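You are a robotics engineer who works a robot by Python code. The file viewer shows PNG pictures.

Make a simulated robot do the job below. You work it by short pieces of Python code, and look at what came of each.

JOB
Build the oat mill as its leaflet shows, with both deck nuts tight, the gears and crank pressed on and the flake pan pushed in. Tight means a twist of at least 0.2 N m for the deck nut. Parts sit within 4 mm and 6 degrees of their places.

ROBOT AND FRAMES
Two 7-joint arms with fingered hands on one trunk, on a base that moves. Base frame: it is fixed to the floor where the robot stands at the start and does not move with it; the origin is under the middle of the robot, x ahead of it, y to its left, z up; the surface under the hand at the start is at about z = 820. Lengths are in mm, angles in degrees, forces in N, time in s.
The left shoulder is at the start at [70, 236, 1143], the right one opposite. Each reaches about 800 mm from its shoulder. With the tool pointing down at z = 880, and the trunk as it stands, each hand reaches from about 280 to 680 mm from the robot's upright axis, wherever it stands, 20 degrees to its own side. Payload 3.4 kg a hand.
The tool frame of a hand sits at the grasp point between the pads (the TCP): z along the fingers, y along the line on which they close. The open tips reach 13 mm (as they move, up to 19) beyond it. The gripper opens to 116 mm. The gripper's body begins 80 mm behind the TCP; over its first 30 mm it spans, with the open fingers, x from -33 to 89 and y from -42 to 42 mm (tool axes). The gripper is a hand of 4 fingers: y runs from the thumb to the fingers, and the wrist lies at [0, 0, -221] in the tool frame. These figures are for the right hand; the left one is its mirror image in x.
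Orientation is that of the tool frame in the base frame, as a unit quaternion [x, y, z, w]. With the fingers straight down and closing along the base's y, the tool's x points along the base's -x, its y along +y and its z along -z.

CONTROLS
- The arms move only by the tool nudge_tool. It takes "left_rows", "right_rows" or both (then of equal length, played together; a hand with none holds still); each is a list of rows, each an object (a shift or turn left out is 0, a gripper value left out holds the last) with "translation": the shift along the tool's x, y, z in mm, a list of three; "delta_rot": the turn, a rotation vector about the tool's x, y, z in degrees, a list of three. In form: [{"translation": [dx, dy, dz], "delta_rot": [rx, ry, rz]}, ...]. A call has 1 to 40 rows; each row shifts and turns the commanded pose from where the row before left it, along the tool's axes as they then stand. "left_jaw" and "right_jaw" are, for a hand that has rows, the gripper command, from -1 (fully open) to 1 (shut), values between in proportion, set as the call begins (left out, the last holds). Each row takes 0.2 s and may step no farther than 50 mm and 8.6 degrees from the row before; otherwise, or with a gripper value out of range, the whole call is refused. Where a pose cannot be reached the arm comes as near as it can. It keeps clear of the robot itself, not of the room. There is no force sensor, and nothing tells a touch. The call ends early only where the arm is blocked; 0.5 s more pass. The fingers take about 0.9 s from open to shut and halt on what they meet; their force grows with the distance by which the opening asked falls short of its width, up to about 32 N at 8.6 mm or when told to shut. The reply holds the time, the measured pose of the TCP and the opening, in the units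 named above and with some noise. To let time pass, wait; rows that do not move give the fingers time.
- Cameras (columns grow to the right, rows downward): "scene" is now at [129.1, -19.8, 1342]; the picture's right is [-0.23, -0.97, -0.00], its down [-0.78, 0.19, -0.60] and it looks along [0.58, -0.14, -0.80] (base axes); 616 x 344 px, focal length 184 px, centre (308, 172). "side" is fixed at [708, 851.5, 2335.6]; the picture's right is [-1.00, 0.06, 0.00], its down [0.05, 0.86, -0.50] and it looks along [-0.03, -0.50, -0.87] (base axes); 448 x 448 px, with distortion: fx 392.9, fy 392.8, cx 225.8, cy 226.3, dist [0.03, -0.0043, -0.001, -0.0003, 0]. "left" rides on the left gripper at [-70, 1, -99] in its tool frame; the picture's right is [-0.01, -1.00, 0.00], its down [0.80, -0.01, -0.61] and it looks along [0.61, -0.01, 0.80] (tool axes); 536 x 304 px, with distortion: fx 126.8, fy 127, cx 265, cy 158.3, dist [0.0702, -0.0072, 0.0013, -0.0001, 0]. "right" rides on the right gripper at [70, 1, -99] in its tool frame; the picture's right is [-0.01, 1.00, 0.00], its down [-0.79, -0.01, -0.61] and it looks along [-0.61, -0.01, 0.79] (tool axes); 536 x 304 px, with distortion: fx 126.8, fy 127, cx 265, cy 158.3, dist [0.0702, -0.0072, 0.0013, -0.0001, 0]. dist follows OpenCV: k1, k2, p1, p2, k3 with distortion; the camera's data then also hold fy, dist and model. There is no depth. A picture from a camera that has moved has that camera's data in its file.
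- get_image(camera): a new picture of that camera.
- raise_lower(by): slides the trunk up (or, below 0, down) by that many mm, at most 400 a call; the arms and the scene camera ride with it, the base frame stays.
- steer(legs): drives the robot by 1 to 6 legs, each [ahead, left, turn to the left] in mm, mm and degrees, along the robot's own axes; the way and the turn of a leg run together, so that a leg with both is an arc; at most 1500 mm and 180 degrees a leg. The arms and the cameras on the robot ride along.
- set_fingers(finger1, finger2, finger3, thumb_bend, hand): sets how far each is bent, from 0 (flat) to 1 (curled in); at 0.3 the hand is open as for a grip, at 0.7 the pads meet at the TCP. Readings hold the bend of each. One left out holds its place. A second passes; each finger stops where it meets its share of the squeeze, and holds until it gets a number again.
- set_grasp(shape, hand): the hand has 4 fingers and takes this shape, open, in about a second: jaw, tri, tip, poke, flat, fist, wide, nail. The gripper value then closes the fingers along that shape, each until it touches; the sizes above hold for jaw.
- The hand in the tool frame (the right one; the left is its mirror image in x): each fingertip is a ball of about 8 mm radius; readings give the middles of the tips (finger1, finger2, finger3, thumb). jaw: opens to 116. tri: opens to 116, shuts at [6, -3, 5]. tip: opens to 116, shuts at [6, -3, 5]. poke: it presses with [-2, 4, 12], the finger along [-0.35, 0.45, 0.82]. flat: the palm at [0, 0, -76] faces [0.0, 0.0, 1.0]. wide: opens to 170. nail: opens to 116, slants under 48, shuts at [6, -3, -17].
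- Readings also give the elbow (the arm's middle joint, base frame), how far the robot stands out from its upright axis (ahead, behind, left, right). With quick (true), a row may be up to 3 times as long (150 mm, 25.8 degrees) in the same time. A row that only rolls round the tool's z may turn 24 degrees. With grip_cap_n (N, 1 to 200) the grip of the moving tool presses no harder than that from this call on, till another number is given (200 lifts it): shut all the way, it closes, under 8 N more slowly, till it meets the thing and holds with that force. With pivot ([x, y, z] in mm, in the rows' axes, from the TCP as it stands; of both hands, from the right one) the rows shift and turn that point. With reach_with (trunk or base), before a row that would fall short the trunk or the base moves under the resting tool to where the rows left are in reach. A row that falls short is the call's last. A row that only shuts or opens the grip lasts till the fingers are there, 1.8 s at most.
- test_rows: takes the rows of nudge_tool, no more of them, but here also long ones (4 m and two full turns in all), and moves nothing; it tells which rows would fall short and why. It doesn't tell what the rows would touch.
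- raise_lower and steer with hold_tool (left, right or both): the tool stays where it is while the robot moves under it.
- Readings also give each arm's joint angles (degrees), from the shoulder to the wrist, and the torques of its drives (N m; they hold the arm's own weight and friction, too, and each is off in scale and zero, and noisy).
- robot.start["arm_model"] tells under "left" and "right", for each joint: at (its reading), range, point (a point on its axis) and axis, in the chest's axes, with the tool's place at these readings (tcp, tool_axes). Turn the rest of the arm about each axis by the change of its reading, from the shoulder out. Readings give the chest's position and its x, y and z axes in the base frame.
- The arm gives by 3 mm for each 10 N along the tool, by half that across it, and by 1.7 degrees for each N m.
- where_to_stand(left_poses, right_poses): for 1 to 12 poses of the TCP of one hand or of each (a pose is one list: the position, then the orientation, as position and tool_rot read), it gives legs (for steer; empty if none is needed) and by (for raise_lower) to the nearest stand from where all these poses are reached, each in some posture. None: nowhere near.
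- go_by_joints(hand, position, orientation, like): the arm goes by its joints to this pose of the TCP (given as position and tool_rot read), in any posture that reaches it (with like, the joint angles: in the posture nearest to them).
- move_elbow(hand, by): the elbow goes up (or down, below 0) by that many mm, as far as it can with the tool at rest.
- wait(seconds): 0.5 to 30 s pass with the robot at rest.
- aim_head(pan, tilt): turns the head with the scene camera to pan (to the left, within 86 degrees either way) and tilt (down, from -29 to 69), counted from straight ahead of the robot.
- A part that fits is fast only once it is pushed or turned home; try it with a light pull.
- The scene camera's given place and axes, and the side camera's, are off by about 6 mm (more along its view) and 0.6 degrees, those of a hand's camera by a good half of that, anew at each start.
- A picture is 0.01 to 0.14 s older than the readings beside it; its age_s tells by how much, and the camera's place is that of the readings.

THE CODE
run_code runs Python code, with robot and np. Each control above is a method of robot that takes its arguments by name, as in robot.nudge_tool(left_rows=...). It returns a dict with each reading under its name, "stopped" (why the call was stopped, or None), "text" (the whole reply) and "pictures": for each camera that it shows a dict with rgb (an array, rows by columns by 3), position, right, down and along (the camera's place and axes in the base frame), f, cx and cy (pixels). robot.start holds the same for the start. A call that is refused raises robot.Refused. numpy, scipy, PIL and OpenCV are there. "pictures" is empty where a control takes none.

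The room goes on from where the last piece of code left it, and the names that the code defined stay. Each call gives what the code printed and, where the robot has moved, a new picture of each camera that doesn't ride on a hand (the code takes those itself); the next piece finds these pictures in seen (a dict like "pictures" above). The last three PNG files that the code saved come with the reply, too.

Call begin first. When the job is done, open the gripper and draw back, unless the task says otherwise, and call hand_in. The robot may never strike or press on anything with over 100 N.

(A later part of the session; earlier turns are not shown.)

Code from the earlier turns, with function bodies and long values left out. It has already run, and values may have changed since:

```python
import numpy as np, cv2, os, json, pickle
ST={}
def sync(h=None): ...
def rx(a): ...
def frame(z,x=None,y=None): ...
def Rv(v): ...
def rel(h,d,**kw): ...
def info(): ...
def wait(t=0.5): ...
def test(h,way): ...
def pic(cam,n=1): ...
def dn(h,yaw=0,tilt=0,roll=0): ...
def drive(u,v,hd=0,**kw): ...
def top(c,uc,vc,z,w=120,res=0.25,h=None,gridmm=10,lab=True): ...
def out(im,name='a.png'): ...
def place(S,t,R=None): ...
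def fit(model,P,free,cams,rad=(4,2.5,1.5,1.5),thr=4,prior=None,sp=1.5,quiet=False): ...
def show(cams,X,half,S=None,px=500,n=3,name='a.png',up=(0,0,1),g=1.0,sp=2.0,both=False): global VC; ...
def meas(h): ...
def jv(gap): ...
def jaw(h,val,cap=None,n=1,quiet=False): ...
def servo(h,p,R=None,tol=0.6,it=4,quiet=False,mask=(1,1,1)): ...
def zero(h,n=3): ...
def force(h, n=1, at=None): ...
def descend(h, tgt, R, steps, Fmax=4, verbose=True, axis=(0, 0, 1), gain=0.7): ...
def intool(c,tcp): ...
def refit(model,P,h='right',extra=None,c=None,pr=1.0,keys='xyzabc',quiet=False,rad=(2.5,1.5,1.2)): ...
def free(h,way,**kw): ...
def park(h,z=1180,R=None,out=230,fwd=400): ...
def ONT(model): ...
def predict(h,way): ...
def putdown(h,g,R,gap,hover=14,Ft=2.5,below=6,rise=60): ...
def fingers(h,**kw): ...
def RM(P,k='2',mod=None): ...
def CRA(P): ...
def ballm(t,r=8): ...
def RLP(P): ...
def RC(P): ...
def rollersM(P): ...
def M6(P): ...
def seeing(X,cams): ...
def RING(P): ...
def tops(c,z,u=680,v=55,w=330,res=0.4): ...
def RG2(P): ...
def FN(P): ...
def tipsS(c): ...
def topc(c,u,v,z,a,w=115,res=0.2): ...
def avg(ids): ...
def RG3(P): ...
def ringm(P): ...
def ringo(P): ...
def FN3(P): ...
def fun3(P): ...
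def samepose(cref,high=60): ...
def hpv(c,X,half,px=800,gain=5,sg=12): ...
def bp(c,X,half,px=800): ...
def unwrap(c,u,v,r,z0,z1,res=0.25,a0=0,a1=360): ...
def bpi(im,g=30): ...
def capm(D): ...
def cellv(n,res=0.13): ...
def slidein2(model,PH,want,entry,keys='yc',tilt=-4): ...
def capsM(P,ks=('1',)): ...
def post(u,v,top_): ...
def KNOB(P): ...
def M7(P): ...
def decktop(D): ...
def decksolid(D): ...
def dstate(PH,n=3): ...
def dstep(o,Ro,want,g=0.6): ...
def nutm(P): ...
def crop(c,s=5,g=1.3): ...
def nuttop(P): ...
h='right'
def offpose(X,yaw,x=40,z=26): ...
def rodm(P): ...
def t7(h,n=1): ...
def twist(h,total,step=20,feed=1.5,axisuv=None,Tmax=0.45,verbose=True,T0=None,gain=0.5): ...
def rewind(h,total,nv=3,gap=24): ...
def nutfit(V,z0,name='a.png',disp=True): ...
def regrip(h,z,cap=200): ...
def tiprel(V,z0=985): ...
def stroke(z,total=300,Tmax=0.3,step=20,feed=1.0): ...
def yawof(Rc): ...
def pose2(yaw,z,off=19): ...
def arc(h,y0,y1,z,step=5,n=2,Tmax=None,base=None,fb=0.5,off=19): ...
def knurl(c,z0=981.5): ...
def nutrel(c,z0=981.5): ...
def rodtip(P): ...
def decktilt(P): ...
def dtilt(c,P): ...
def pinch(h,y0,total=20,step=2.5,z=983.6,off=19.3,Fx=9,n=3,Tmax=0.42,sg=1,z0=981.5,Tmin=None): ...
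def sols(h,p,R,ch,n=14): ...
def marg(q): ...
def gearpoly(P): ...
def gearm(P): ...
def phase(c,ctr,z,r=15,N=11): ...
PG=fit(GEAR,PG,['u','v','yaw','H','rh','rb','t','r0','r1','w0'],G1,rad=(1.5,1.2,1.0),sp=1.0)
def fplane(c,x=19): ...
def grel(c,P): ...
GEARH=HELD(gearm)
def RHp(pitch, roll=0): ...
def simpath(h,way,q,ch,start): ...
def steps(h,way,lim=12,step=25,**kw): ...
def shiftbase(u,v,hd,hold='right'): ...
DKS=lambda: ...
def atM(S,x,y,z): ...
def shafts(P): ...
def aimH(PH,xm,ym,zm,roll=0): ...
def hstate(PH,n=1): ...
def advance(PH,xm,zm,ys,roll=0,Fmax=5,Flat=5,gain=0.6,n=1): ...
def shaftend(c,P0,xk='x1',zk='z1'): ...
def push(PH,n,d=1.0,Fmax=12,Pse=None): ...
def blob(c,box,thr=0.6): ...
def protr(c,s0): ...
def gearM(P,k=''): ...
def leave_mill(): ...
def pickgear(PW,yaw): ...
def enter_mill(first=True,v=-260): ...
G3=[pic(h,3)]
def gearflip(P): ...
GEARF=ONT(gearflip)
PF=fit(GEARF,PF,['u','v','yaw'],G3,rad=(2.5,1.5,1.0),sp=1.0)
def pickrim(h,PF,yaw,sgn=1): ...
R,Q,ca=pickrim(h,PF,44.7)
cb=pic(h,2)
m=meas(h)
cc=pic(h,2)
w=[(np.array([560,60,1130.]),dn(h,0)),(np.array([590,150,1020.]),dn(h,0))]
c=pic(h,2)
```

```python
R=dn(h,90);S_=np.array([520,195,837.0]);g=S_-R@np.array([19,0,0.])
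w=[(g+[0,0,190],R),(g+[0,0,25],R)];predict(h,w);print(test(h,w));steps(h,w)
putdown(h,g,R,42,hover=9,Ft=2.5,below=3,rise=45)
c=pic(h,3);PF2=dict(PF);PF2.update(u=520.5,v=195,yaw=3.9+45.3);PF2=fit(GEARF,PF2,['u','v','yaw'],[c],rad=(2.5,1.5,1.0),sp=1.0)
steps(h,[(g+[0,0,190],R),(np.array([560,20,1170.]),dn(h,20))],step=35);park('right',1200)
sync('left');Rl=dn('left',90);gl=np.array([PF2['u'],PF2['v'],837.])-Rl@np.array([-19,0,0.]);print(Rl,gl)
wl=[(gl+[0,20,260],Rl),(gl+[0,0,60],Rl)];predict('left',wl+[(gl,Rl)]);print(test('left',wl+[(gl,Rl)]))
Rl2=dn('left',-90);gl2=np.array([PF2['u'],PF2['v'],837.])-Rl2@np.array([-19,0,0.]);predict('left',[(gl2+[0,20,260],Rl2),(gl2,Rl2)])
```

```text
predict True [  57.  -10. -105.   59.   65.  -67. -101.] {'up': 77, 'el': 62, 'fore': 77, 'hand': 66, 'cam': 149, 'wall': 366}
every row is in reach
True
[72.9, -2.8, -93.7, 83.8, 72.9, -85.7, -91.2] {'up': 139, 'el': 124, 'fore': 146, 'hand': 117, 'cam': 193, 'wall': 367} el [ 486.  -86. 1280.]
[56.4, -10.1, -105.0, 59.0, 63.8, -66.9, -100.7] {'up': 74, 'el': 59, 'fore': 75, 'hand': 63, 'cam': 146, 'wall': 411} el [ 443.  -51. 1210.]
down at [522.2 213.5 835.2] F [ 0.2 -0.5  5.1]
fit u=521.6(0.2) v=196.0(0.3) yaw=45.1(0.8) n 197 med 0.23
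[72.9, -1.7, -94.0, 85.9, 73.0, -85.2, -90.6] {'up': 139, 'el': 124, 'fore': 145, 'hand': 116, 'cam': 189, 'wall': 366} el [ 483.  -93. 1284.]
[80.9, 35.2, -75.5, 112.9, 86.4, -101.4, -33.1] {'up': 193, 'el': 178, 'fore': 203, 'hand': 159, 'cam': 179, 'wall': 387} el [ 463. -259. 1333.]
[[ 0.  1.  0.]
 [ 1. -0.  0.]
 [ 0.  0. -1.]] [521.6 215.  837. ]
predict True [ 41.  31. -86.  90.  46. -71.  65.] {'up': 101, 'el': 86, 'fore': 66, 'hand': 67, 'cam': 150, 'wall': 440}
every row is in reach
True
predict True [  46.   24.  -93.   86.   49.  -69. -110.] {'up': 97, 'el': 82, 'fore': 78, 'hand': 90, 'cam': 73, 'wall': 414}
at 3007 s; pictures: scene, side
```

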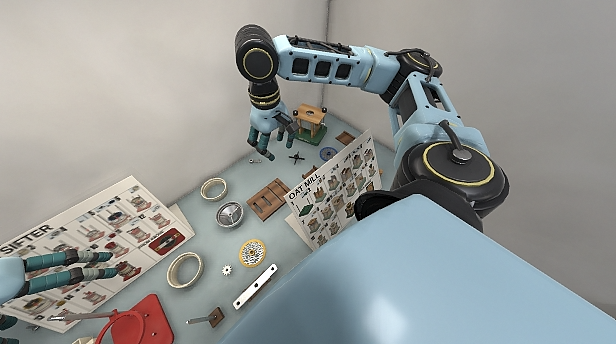

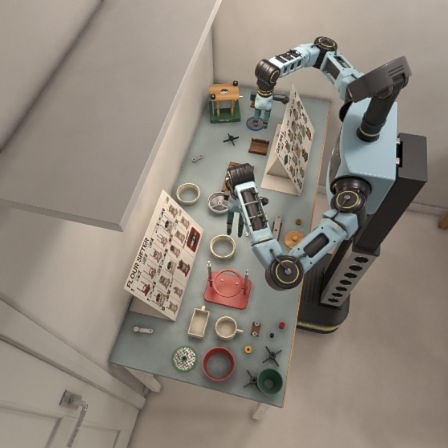

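```python
L_='left'
steps(L_,wl,jaw=jv(42),cap=200,step=30)
c=pic(L_,3);Q=fit(GEARF,PF2,['u','v','yaw'],[c],rad=(3,2,1.2),sp=1.0)
yl=Q['yaw']+16.364*round((180-Q['yaw'])/16.364)-90;print(yl)
Rl,Q,ca=pickrim(L_,Q,yl,sgn=-1)
jaw(L_,jv(35),n=1);jaw(L_,1,cap=7,n=3);jaw(L_,1,cap=30,n=2);cb=pic(L_,2);print(force(L_))
m=meas(L_);descend(L_,m[0],Rl,[3,10],Fmax=8,verbose=False);wait(2);cc=pic(L_,2);print(ST['left_fingertips'])
out(np.hstack([crop(c_,6,1.0) for c_ in (ca,cb,cc)]),'a.png')
```

```text
[62.0, 45.1, -70.3, 125.1, 73.1, -100.0, 74.5] {'up': 179, 'el': 164, 'fore': 184, 'hand': 167, 'cam': 234, 'wall': 441} el [ 409.  517. 1273.]
[47.2, 36.2, -86.0, 102.5, 51.1, -77.3, 69.0] {'up': 116, 'el': 101, 'fore': 98, 'hand': 65, 'cam': 148, 'wall': 456} el [ 395.  483. 1205.]
fit u=523.0(0.2) v=194.2(0.2) yaw=49.5(0.6) n 344 med 0.19
90.38755655434096
servo left [522.4 213.5 862.9] e [ 0.5 -0.3  0.1] [ 0.  -0.1 -0.1] n 4
fit u=522.5(0.1) v=194.9(0.1) yaw=49.4(0.5) n 289 med 0.19
True
[-18.5   0.8   4.1]
[-18.6   0.8   3.6]
[-18.9  -0.    4.6]
[-0.4 -0.2  0.5]
left jaw 0.4 gap 33.8 tips [[-19.8, 25.3, 5.0], [19.0, 25.4, 5.0], [18.6, -24.5, 5.8], [-18.0, -26.0, 5.3]]
left jaw 1 gap 19.7 tips [[-19.1, 25.3, 4.7], [18.2, 8.4, 4.3], [19.7, -6.9, 5.3], [-17.9, -22.8, 5.9]]
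left jaw 1 gap 17.9 tips [[-19.7, 21.6, 5.0], [18.8, 4.5, 3.0], [19.0, -5.3, 3.9], [-18.4, -20.3, 3.7]]
[0.1 0.1 0.3]
[[-19.7, 21.6, 5.0], [18.8, 4.5, 3.0], [19.0, -5.3, 3.9], [-18.4, -20.3, 3.7]]
at 3028 s; pictures: scene, side, a.png
```

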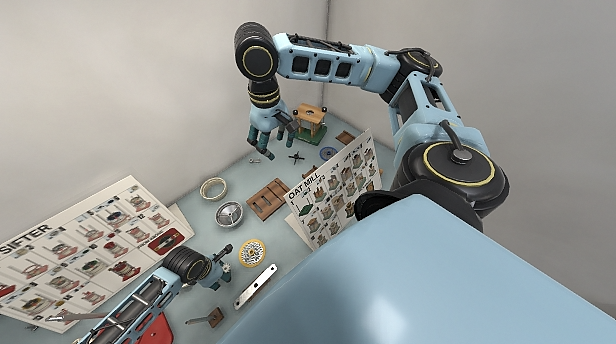

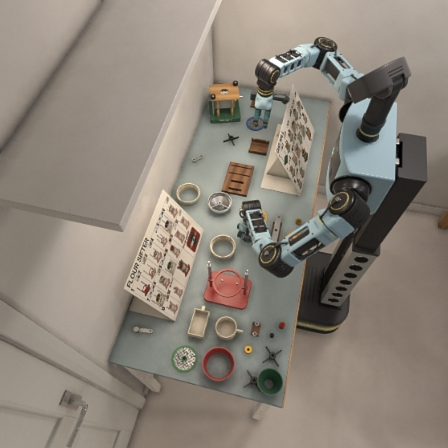

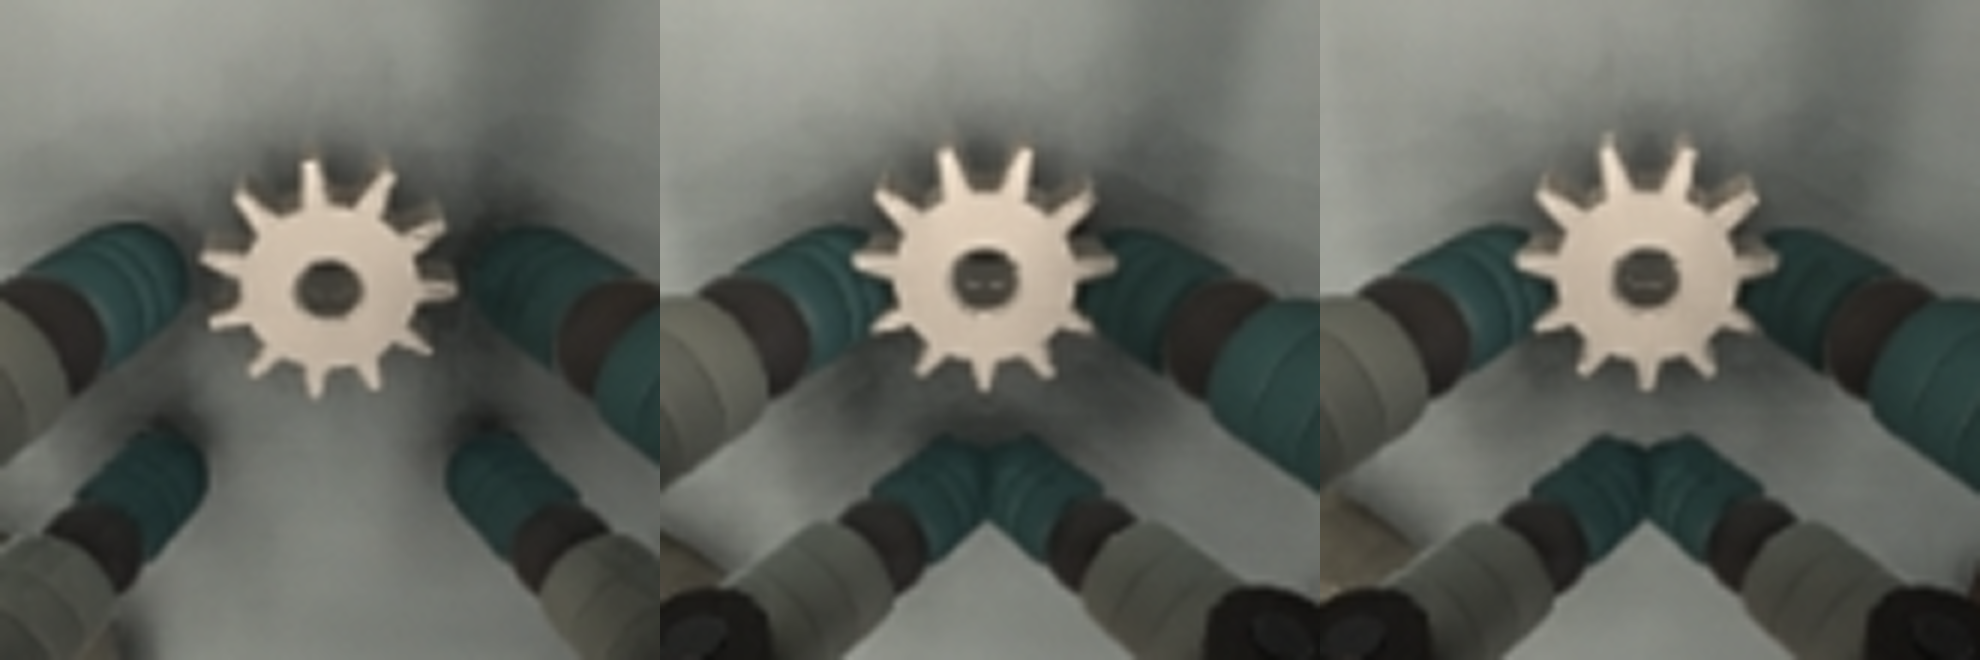

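```python
Gc=np.array([585,115,1075.])
RL=frame(np.array([0,-1,0.]),x=np.array([0,0,-1.]));RR_=frame(np.array([0,1,0.]),x=np.array([0,0,1.]))
pL=Gc-RL@np.array([-21,0,4.4]);pR=Gc-RR_@np.array([0,0,4.4])
sync()
wl=[(np.array([523,214,1000.]),Rl),(np.array([560,200,1060.]),rx(-45)@dn('left',90)),(pL,RL)]
print(wl[1][1][:,2]);predict('left',wl);print(test('left',wl))
wr=[(np.array([560,-90,1190.]),dn(h,-90)),(np.array([580,-20,1140.]),rx(45)@dn(h,-90)),(pR+[0,-70,10],RR_),(pR,RR_)]
print(wr[1][1][:,2]);predict(h,wr);print(test(h,wr))
```

```text
[ 0.  -0.7 -0.7]
predict True [ 22.  34. -48.  81. 139. -59. -16.] {'up': 112, 'el': 97, 'fore': 29, 'hand': 69, 'cam': 152, 'wall': 441}
every row is in reach
True
[ 0.   0.7 -0.7]
predict True [ 30.  39. -60.  86. 151. -51. -20.] {'up': 93, 'el': 78, 'fore': -13, 'hand': 58, 'cam': 110, 'wall': 283}
every row is in reach
True
at 3028 s; pictures: scene, side
```

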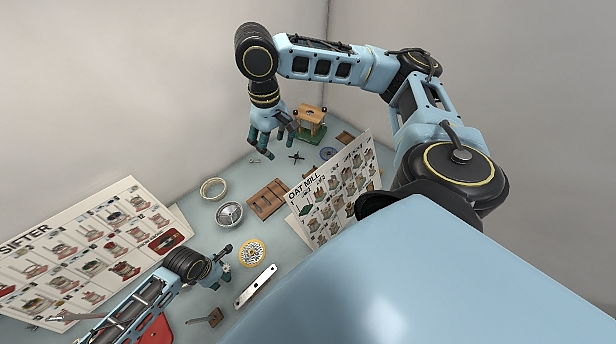

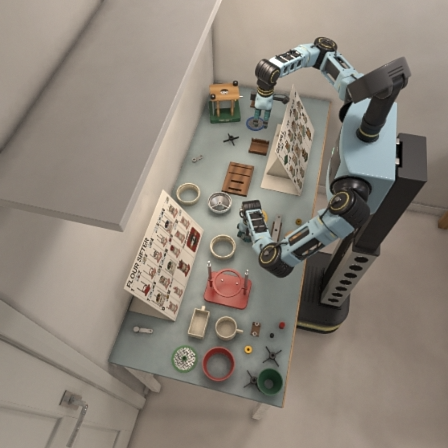

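```python
for Gc in (np.array([600,120,1130.]),np.array([620,125,1120.]),np.array([620,125,1145.])):
    pL=Gc-RL@np.array([-21,0,4.4]);pR=Gc-RR_@np.array([0,0,4.4])
    wl=[(np.array([523,214,1000.]),Rl),(np.array([570,200,1100.]),rx(-45)@dn('left',90)),(pL,RL)];predict('left',wl)
    wr=[(np.array([570,-90,1190.]),dn(h,-90)),(np.array([600,-10,1160.]),rx(45)@dn(h,-90)),(pR+[0,-70,10],RR_),(pR,RR_)];predict(h,wr)
print(test('left',wl),test(h,wr))
```

```text
predict True [ 25.  37. -45.  88. 138. -58.  -7.] {'up': 112, 'el': 97, 'fore': 46, 'hand': 69, 'cam': 152, 'wall': 441}
predict True [ 33.  41. -56.  92. 147. -48. -10.] {'up': 93, 'el': 78, 'fore': 25, 'hand': 81, 'cam': 156, 'wall': 293}
predict True [ 28.  34. -45.  80. 138. -61.  -9.] {'up': 112, 'el': 97, 'fore': 42, 'hand': 69, 'cam': 152, 'wall': 441}
predict True [ 35.  36. -56.  85. 145. -51. -10.] {'up': 81, 'el': 66, 'fore': 21, 'hand': 97, 'cam': 165, 'wall': 294}
predict True [ 29.  36. -45.  85. 138. -59.  -5.] {'up': 112, 'el': 97, 'fore': 54, 'hand': 69, 'cam': 152, 'wall': 441}
predict True [ 37.  38. -56.  89. 145. -50.  -7.] {'up': 86, 'el': 71, 'fore': 37, 'hand': 105, 'cam': 181, 'wall': 294}
every row is in reach
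every row is in reach
True True
at 3028 s; pictures: scene, side
```

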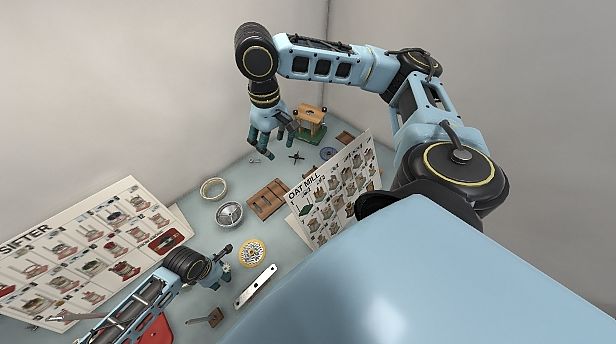

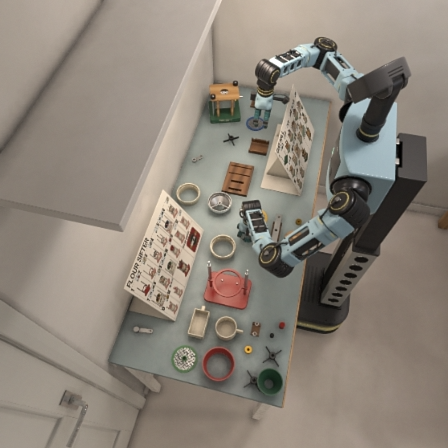

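```python
steps(L_,wl,step=20);print(ST['left_fingertips'])
steps(h,wr[:2]+[(pR+[0,-100,15],rx(70)@dn(h,-90)),wr[2]],jaw=jv(36),cap=200,step=25)
servo(L_,pL,RL,tol=1.0,it=2);servo(h,pR+[0,-60,0],RR_,tol=1.0,it=3)
cl=pic(L_,3);cr=pic(h,3)
out(np.hstack([crop(cl,7,1.2),crop(cr,7,1.2)]),'a.png')
```

```text
[55.2, 40.4, -79.9, 116.0, 60.7, -89.5, 73.2] {'up': 144, 'el': 129, 'fore': 140, 'hand': 100, 'cam': 183, 'wall': 443} el [ 406.  500. 1239.]
[44.4, 58.7, -56.9, 114.2, 100.3, -60.0, 39.4] {'up': 210, 'el': 195, 'fore': 155, 'hand': 169, 'cam': 257, 'wall': 508} el [ 343.  563. 1259.]
[27.3, 35.6, -42.7, 85.8, 136.3, -60.0, -4.9] {'up': 121, 'el': 106, 'fore': 51, 'hand': 81, 'cam': 246, 'wall': 506} el [ 345.  486. 1164.]
[[-19.4, 19.3, 5.0], [19.6, 5.6, 3.7], [19.0, -4.4, 4.5], [-19.4, -20.1, 4.3]]
[83.0, 55.4, -73.4, 117.7, 91.5, -101.4, 62.4] {'up': 212, 'el': 197, 'fore': 222, 'hand': 156, 'cam': 209, 'wall': 317} el [ 406. -337. 1347.]
[60.0, 62.6, -63.7, 110.7, 110.9, -63.3, 38.1] {'up': 188, 'el': 173, 'fore': 177, 'hand': 130, 'cam': 216, 'wall': 294} el [ 364. -360. 1304.]
[44.1, 56.7, -55.5, 99.7, 132.9, -54.9, 11.8] {'up': 150, 'el': 135, 'fore': 113, 'hand': 124, 'cam': 207, 'wall': 310} el [ 361. -344. 1258.]
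[31.3, 46.0, -47.6, 91.2, 146.9, -57.5, -6.4] {'up': 111, 'el': 96, 'fore': 43, 'hand': 105, 'cam': 179, 'wall': 344} el [ 352. -312. 1201.]
servo left [ 619.6  130.  1124. ] e [ 0.4 -0.6  0. ] [ 0.1  0.1 -0.1] n 0
servo right [ 620.7   60.7 1145.6] e [-0.7 -0.1 -0.6] [0.1 0.1 0.1] n 2
at 3044 s; pictures: scene, side, a.png
```

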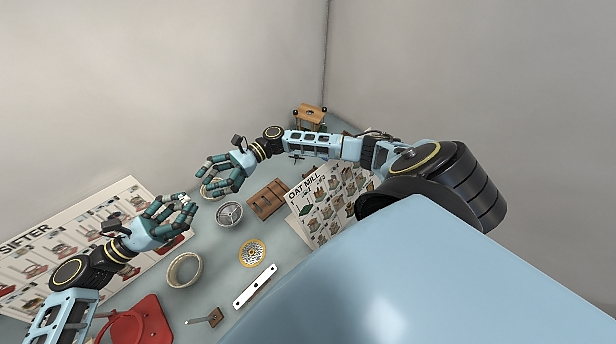

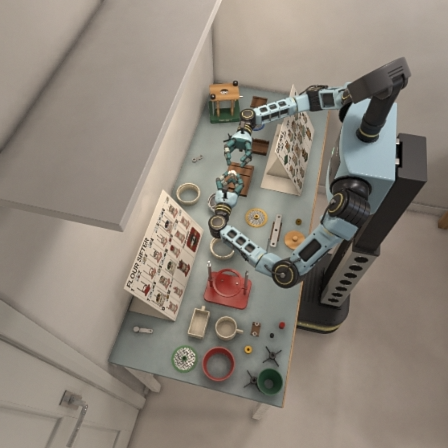

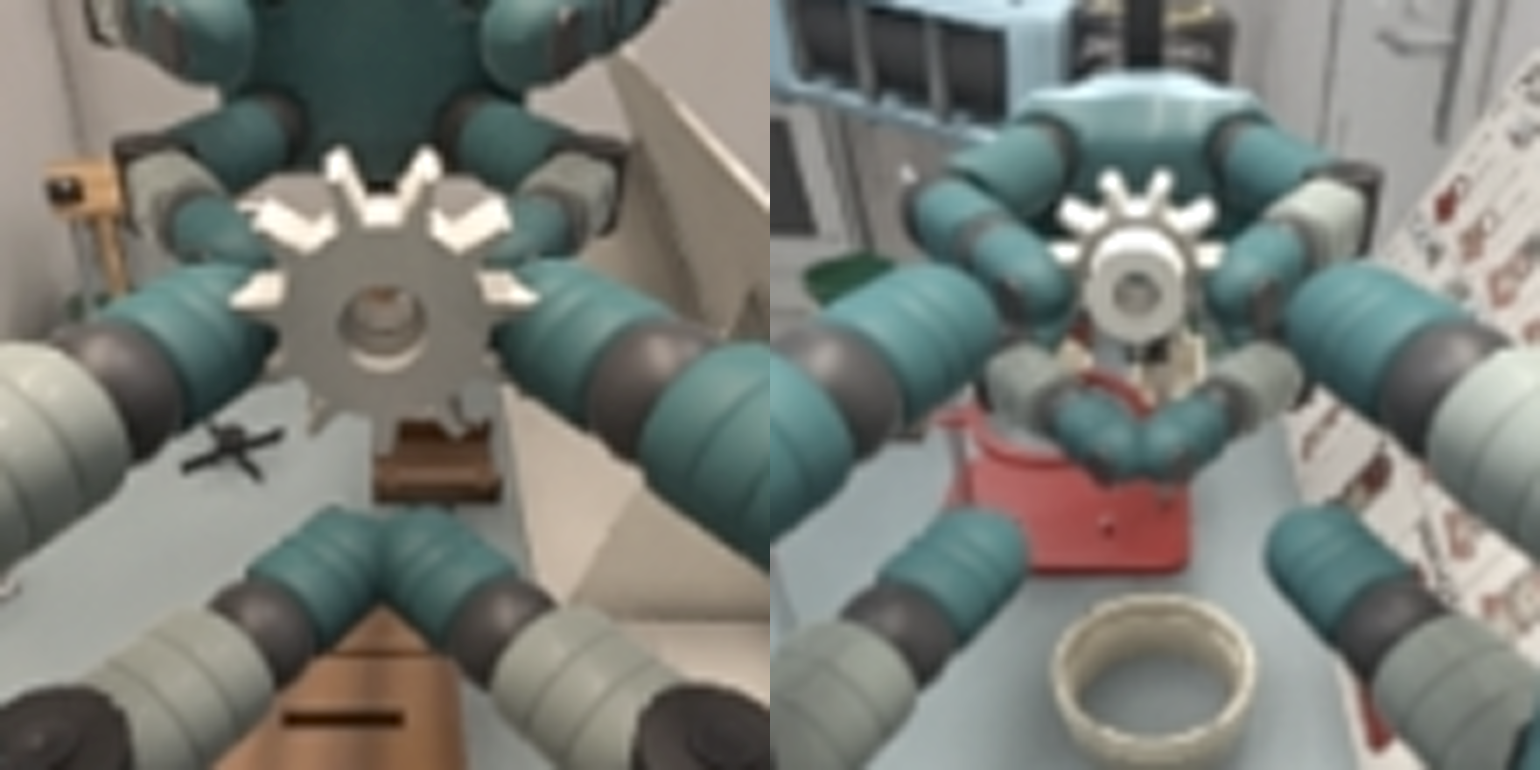

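```python
RGW=frame(np.array([0,-1,0.]),x=np.array([0,0,-1.]))
def gearW(P): return place(gearm(dict(PG,H=16,t=8)),(P['u'],P['v'],P['z']),Rv([P['a'],P['b'],P['c']])@RGW)
PX=dict(u=620,v=129.3,z=1145.5,a=0,b=0,c=0)
PX=fit(gearW,PX,list('uvzabc'),[cl,cr],rad=(2.5,1.5,1.0),sp=1.0,prior={'a':4,'b':4,'c':4})
for c_ in (cl,cr): fit(gearW,PX,list('uz'),[c_],rad=(1.5,1.0),sp=1.0)
show([cl,cr],[620,122,1145],26,S=gearW(PX),px=600,n=2,name='a.png',sp=1.0,g=1.1)
```

```text
fit u=619.6(0.1) v=132.5(0.4) z=1145.9(0.2) a=-2.1(1.3) b=1.0(0.5) c=-2.0(1.0) n 534 med 0.21
fit u=619.6(0.1) z=1145.9(0.1) n 268 med 0.22
fit u=619.4(0.2) z=1146.0(0.2) n 261 med 0.18
at 3044 s; pictures: a.png
```

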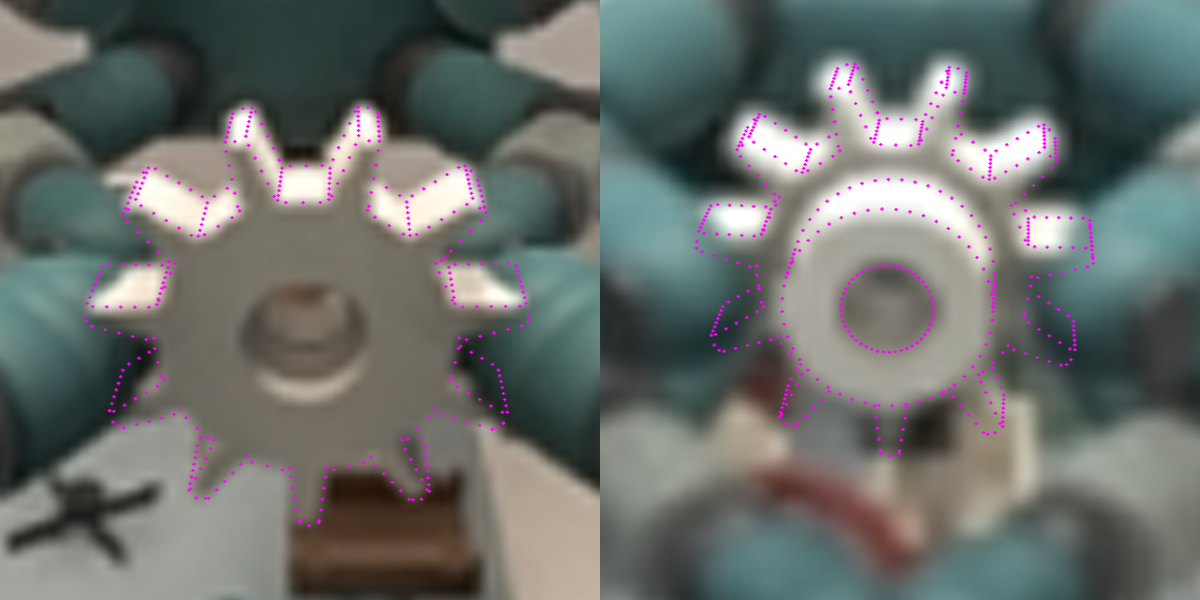

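```python
tgR=np.array([619.5,123.2,1145.2]);zero(h)
ok=descend(h,tgR,RR_,[40,28,20,14,9,5,2,0],Fmax=5,axis=(0,-1,0),gain=0.6);print(ok)
cl=pic(L_,2);cr=pic(h,2)
PX=fit(gearW,PX,list('uvz'),[cl,cr],rad=(2,1.5,1.0),sp=1.0);print(cr['tcp'][0],cl['tcp'][0])
out(np.hstack([crop(cl,7,1.2),crop(cr,7,1.2)]),'a.png')
```

```text
s 40 e [ -0.  -40.3  -0.7] F [-0.2 -1.9  0.1]
 s 28 e [  0.8 -27.5  -0.2] F [-0.6 -3.  -0.1]
 s 20 e [  0.5 -20.4   0.8] F [-0.8 -2.9  0.1]
 s 14 e [ -0.8 -14.8   0.8] F [-0.5 -2.7  0.4]
 s 9 e [ 0.9 -8.  -0.3] F [-0.8 -3.4 -0.2]
 s 5 e [ 0.6 -6.7 -0.3] F [-0.5 -3.5 -0.1]
 s 2 e [-0.4 -1.1  0.1] F [-0.3 -2.2 -0.3]
 s 0 e [-0.4  1.9  0. ] F [-0.6 -3.1 -0.2]
True
fit u=619.5(0.1) v=132.9(0.3) z=1145.6(0.1) n 377 med 0.33
[ 619.1  125.1 1145.2] [ 619.7  130.2 1124. ]
at 3052 s; pictures: scene, side, a.png
```

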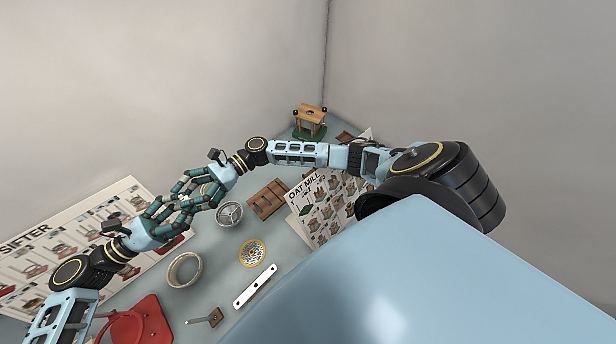

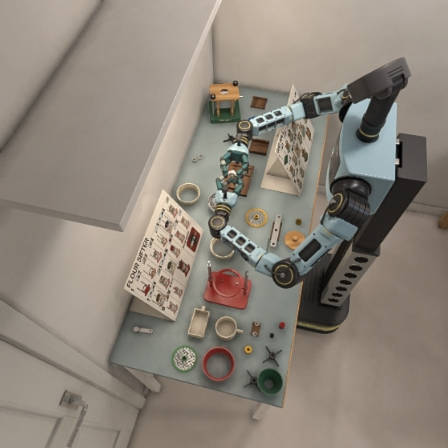

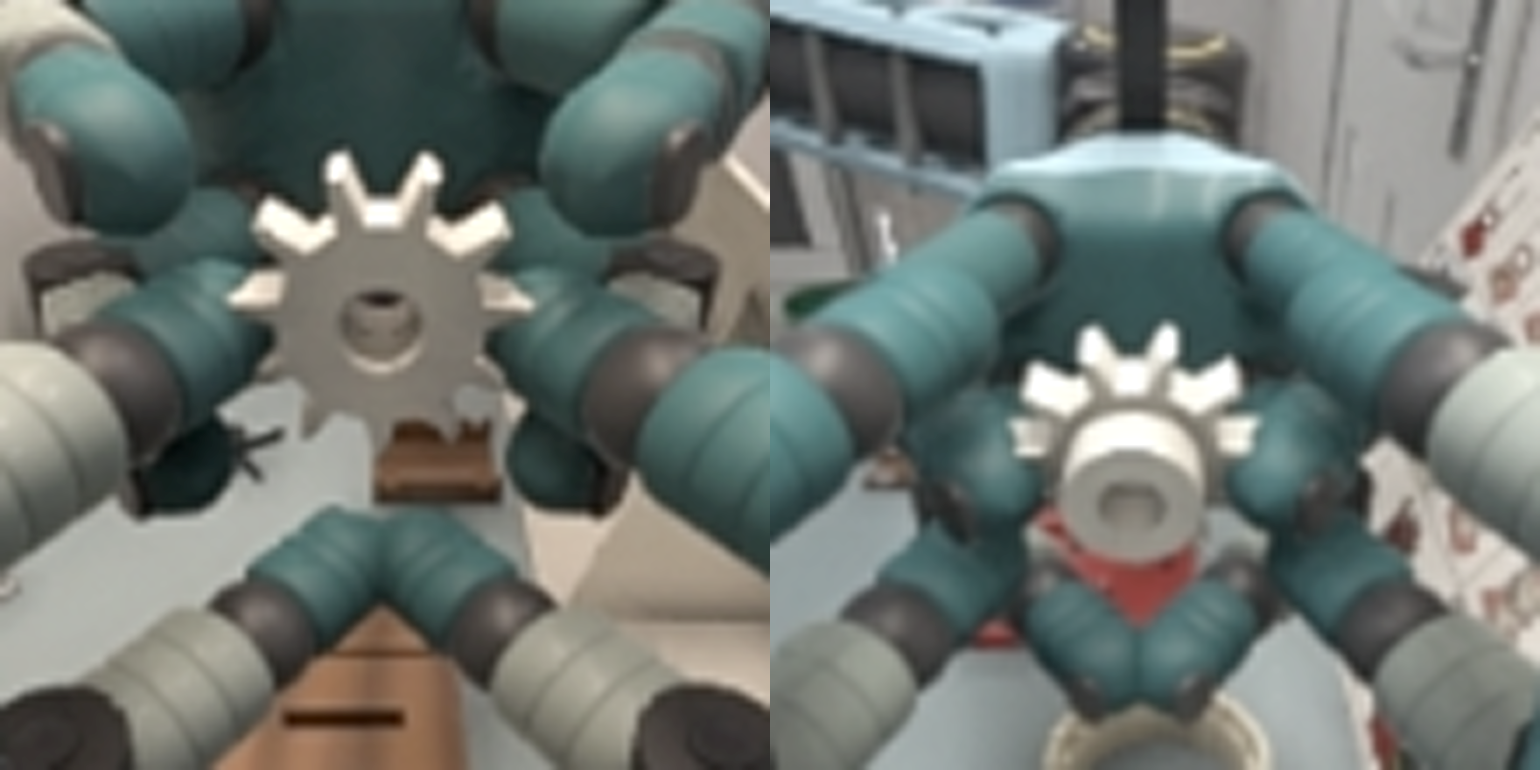

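```python
rel(h,(0,-0.8,0),step=2)
jaw(h,jv(20),n=2);jaw(h,1,cap=7,n=3);jaw(h,1,cap=16,n=2);print(meas(h)[0],force(h))
cl=pic(L_,2);cr=pic(h,2)
out(np.hstack([crop(cl,7,1.2),crop(cr,7,1.2)]),'a.png')
```

```text
right jaw 0.66 gap 20.2 tips [[20.0, 19.7, 4.9], [-19.0, 18.6, 5.4], [-19.0, -18.7, 5.3], [18.7, -19.3, 4.9]]
right jaw 1 gap 13.6 tips [[18.9, 13.6, 4.2], [-19.2, 11.8, 4.2], [-19.1, -13.8, 5.2], [19.2, -13.8, 3.4]]
right jaw 1 gap 12.5 tips [[19.1, 9.9, 2.6], [-19.5, 4.5, 0.5], [-18.8, -3.0, 0.7], [18.8, -13.1, 2.4]]
[ 619.8  125.4 1144.6] [ 0.8 -1.6 -1.1]
at 3057 s; pictures: scene, side, a.png
```

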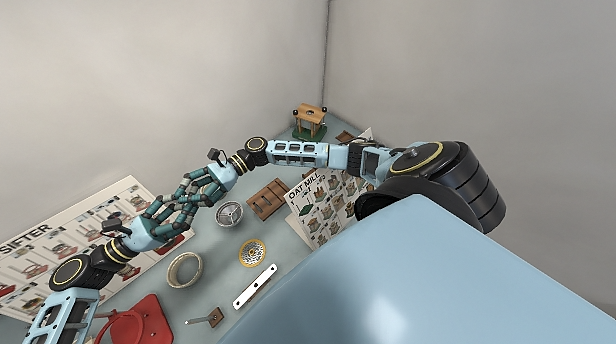

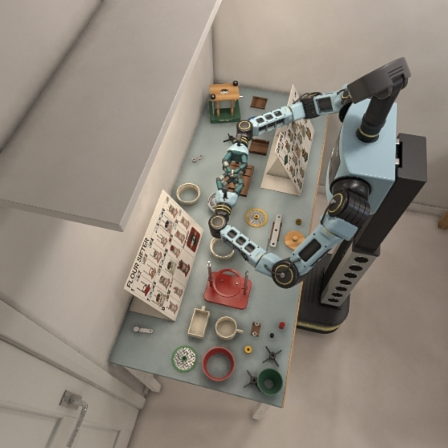

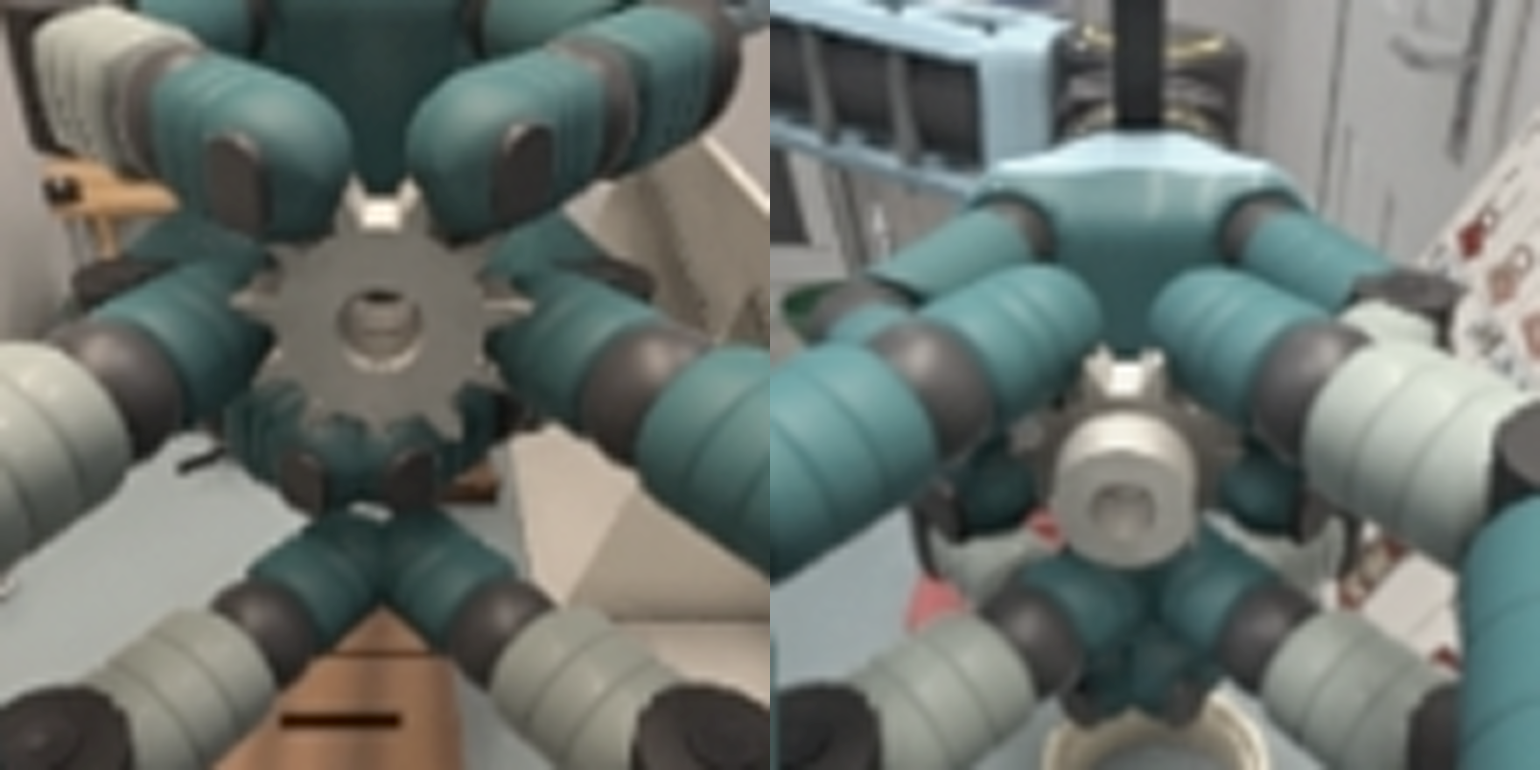

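```python
jaw(h,jv(30),cap=200,n=3)
servo(h,np.array([619.5,127.0,1144.0]),RR_,tol=0.7,it=4)
cl=pic(L_,2);cr=pic(h,2);PX=fit(gearW,PX,list('uvz'),[cl,cr],rad=(2,1.5,1.0),sp=1.0)
jaw(h,jv(20),n=2);jaw(h,1,cap=8,n=4);wait(1.5);print(ST['right_fingertips'],meas(h)[0],force(h))
cl=pic(L_,2);cr=pic(h,2)
out(np.hstack([crop(cl,7,1.2),crop(cr,7,1.2)]),'a.png')
```

```text
right jaw 0.48 gap 31.0 tips [[19.2, 23.4, 4.2], [-18.6, 23.0, 3.8], [-18.9, -24.3, 4.6], [18.7, -22.5, 5.6]]
servo right [ 617.8  127.8 1143.8] e [ 1.7 -0.8  0.2] [-0.  -0.2 -0.3] n 4
fit u=618.7(0.1) v=133.7(0.2) z=1145.3(0.1) n 445 med 0.26
right jaw 0.66 gap 19.4 tips [[19.0, 16.6, 3.8], [-18.7, 15.2, 2.3], [-19.4, -14.9, 3.5], [19.1, -16.5, 4.0]]
right jaw 1 gap 16.4 tips [[19.9, 14.6, 3.9], [-18.5, 12.7, 2.8], [-19.1, -12.2, 3.4], [18.9, -14.1, 3.3]]
[[19.4, 14.9, 2.8], [-19.1, 12.6, 3.2], [-19.1, -12.2, 3.4], [19.7, -12.7, 3.7]] [ 617.9  128.2 1144.1] [ 0.8 -1.8  2. ]
at 3065 s; pictures: scene, side, a.png
```

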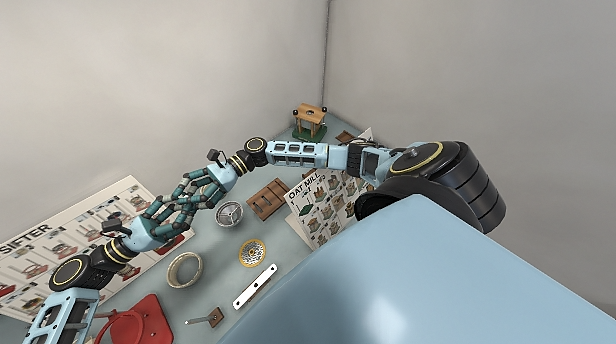

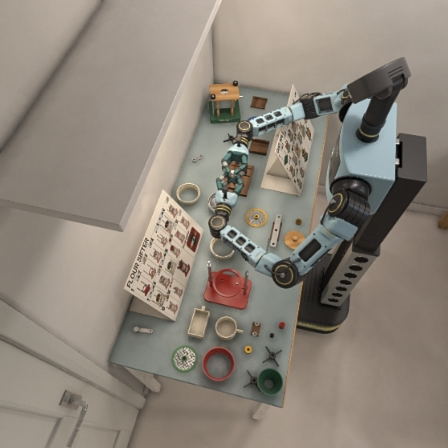

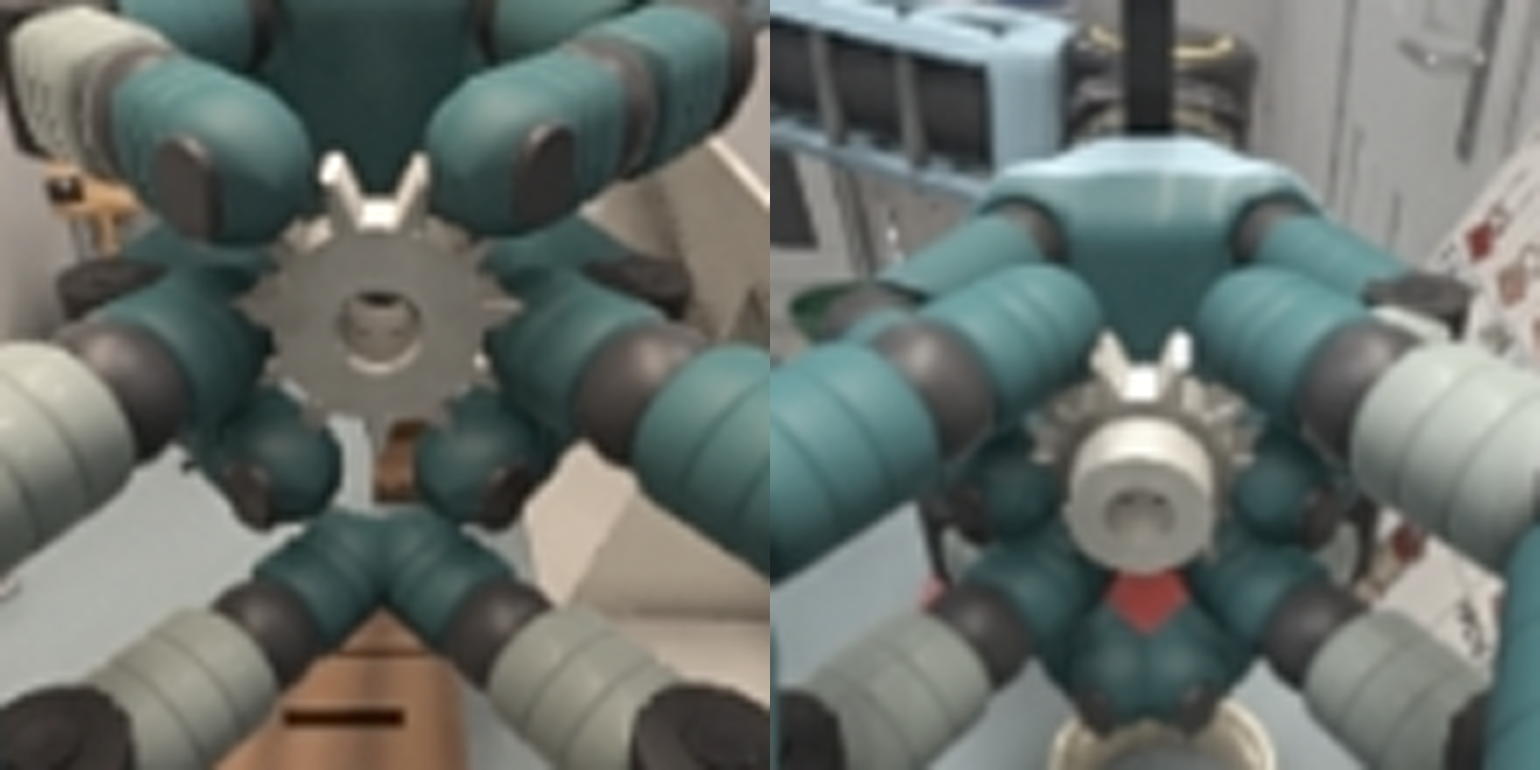

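```python
jaw(L_,jv(46),cap=200,n=3);cr0=pic(h,2);print(ST['right_fingertips'])
rel(L_,(0,15,0),step=4);rel(L_,(0,45,0),step=12);wait();cr=pic(h,3);cl=pic(L_,2);print(ST['right_fingertips'])
PR4=dict(PG);PR4.update(H=16,t=8,x=1,y=0.5,z=5.5,a=0,b=0,c=0,R0=RR_.T@RGW)
PR4=fit(GEARH,PR4,list('xyzabc'),[intool(cr,cr['tcp']),intool(cl,cr['tcp'])],rad=(2.5,1.5,1.0),prior={k:4 for k in 'xyzabc'},sp=1.0)
out(np.hstack([crop(cl,7,1.2),crop(cr,7,1.2)]),'a.png')
```

```text
left jaw 0.21 gap 46.8 tips [[-19.1, 31.7, 5.8], [19.3, 30.6, 5.2], [18.7, -30.7, 3.5], [-18.9, -31.1, 3.4]]
[[18.8, 13.9, 3.1], [-18.4, 13.2, 3.3], [-19.1, -13.8, 4.0], [19.0, -13.8, 4.1]]
[[18.8, 13.9, 3.1], [-18.4, 13.2, 3.3], [-19.1, -13.8, 4.0], [19.0, -13.8, 4.1]]
fit x=1.4(0.2) y=0.3(0.2) z=5.0(0.4) a=-2.8(1.2) b=0.1(1.3) c=-2.0(0.6) n 502 med 0.22
at 3071 s; pictures: scene, side, a.png
```

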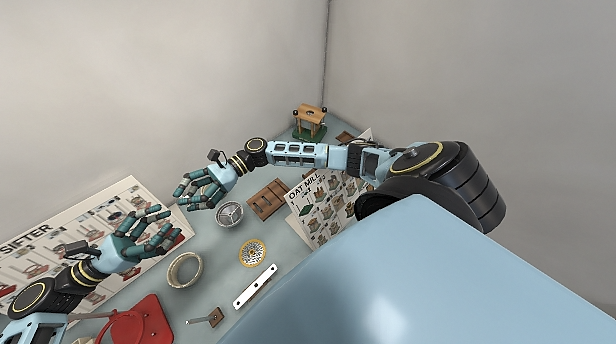

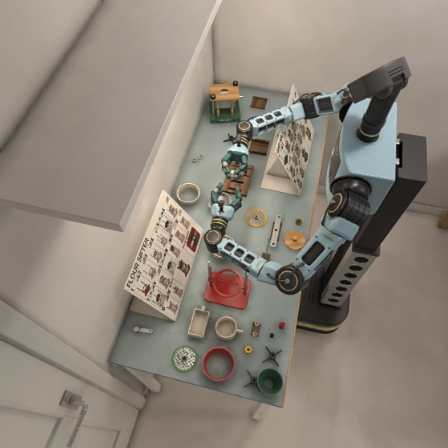

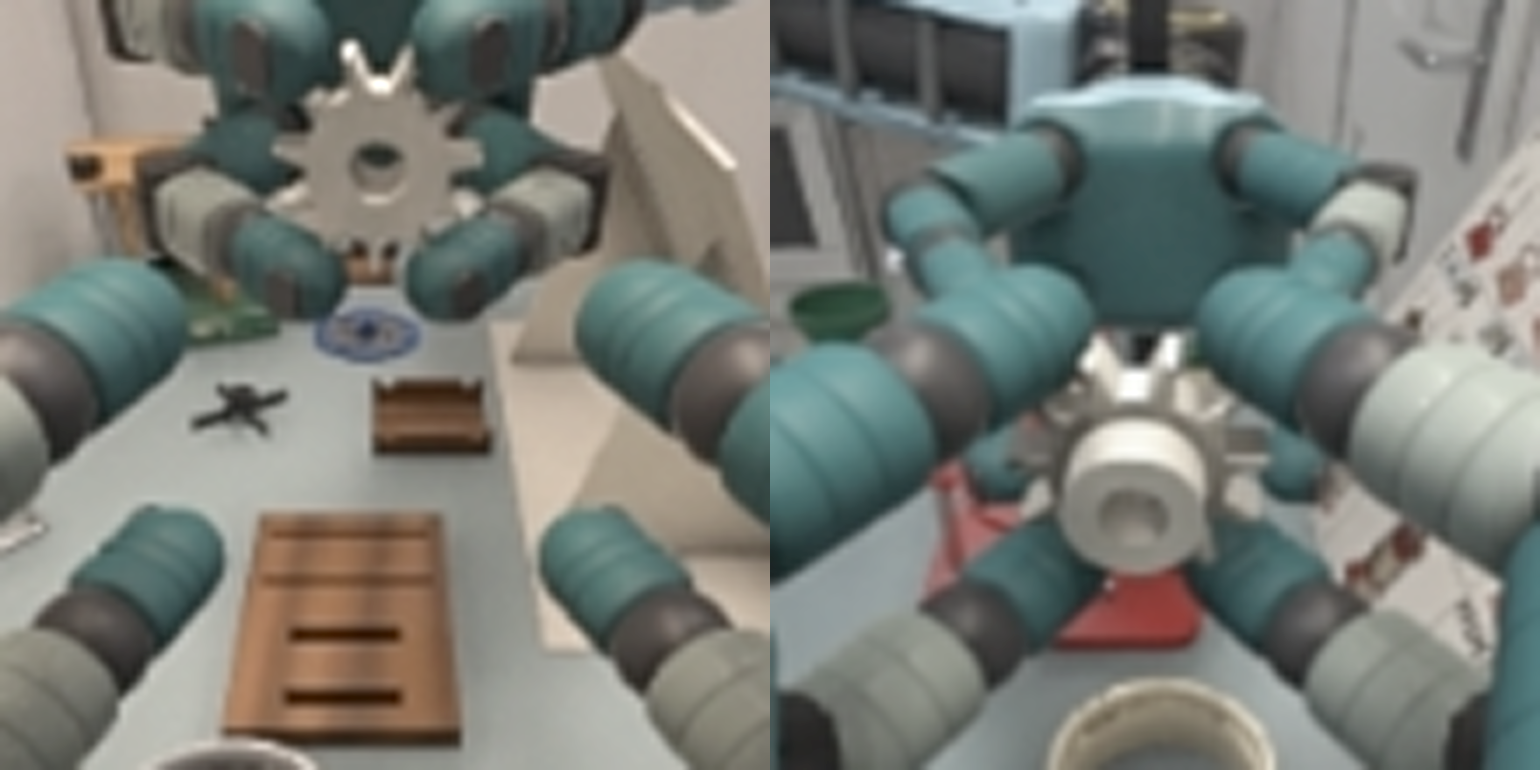

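```python
sync()
steps(L_,[(np.array([580,260,1160.]),rx(-50)@dn('left',90)),(np.array([560,320,1190.]),dn('left',80))],step=25);park('left',1200)
steps(h,[(pR+[0,-60,20],rx(70)@dn(h,-90)),wr[1],wr[0]],step=20);park('right',1200)
cA=pic(h,3);refit(GEARH,PR4,c=cA,pr=3.0,rad=(1.5,1.2,1.0));print(ST['right_fingertips'])
drive(35,-131,0);wait()
cB=pic(h,3);refit(GEARH,PR4,c=cB,pr=3.0,rad=(1.5,1.2,1.0));print(ST['right_fingertips'])
out(np.hstack([crop(cA,7,1.2),crop(cB,7,1.2)]),'a.png')
```

```text
[40.9, 66.5, -44.3, 111.2, 115.6, -67.3, 28.6] {'up': 251, 'el': 236, 'fore': 194, 'hand': 165, 'cam': 264, 'wall': 534} el [ 317.  587. 1282.]
[71.3, 55.9, -59.8, 119.1, 87.8, -107.8, 49.6] {'up': 241, 'el': 226, 'fore': 247, 'hand': 220, 'cam': 304, 'wall': 463} el [ 387.  555. 1322.]
[45.3, 52.2, -55.5, 101.7, 127.1, -51.6, 18.8] {'up': 132, 'el': 117, 'fore': 111, 'hand': 134, 'cam': 218, 'wall': 324} el [ 372. -332. 1243.]
[57.9, 61.9, -60.9, 110.6, 110.0, -64.4, 38.4] {'up': 180, 'el': 165, 'fore': 172, 'hand': 129, 'cam': 215, 'wall': 296} el [ 362. -356. 1295.]
[79.7, 55.0, -69.5, 117.3, 90.2, -103.5, 61.8] {'up': 209, 'el': 194, 'fore': 219, 'hand': 161, 'cam': 213, 'wall': 318} el [ 406. -339. 1339.]
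fit x=0.7(0.7) y=0.2(0.3) z=5.2(0.9) a=-1.6(1.1) b=-0.2(1.2) c=0.5(1.1) n 185 med 0.1
[[19.4, 10.5, 3.2], [-18.5, 11.6, 3.3], [-18.8, -12.8, 3.3], [19.0, -11.8, 2.8]]
base [  36.2 -132.     0.6]
fit x=0.9(0.7) y=0.3(0.3) z=5.1(0.9) a=-2.1(1.2) b=-1.0(1.6) c=0.1(1.1) n 191 med 0.19
[[19.1, 12.1, 3.8], [-18.5, 11.6, 3.3], [-19.3, -12.6, 3.1], [19.0, -12.1, 3.5]]
at 3089 s; pictures: scene, side, a.png
```

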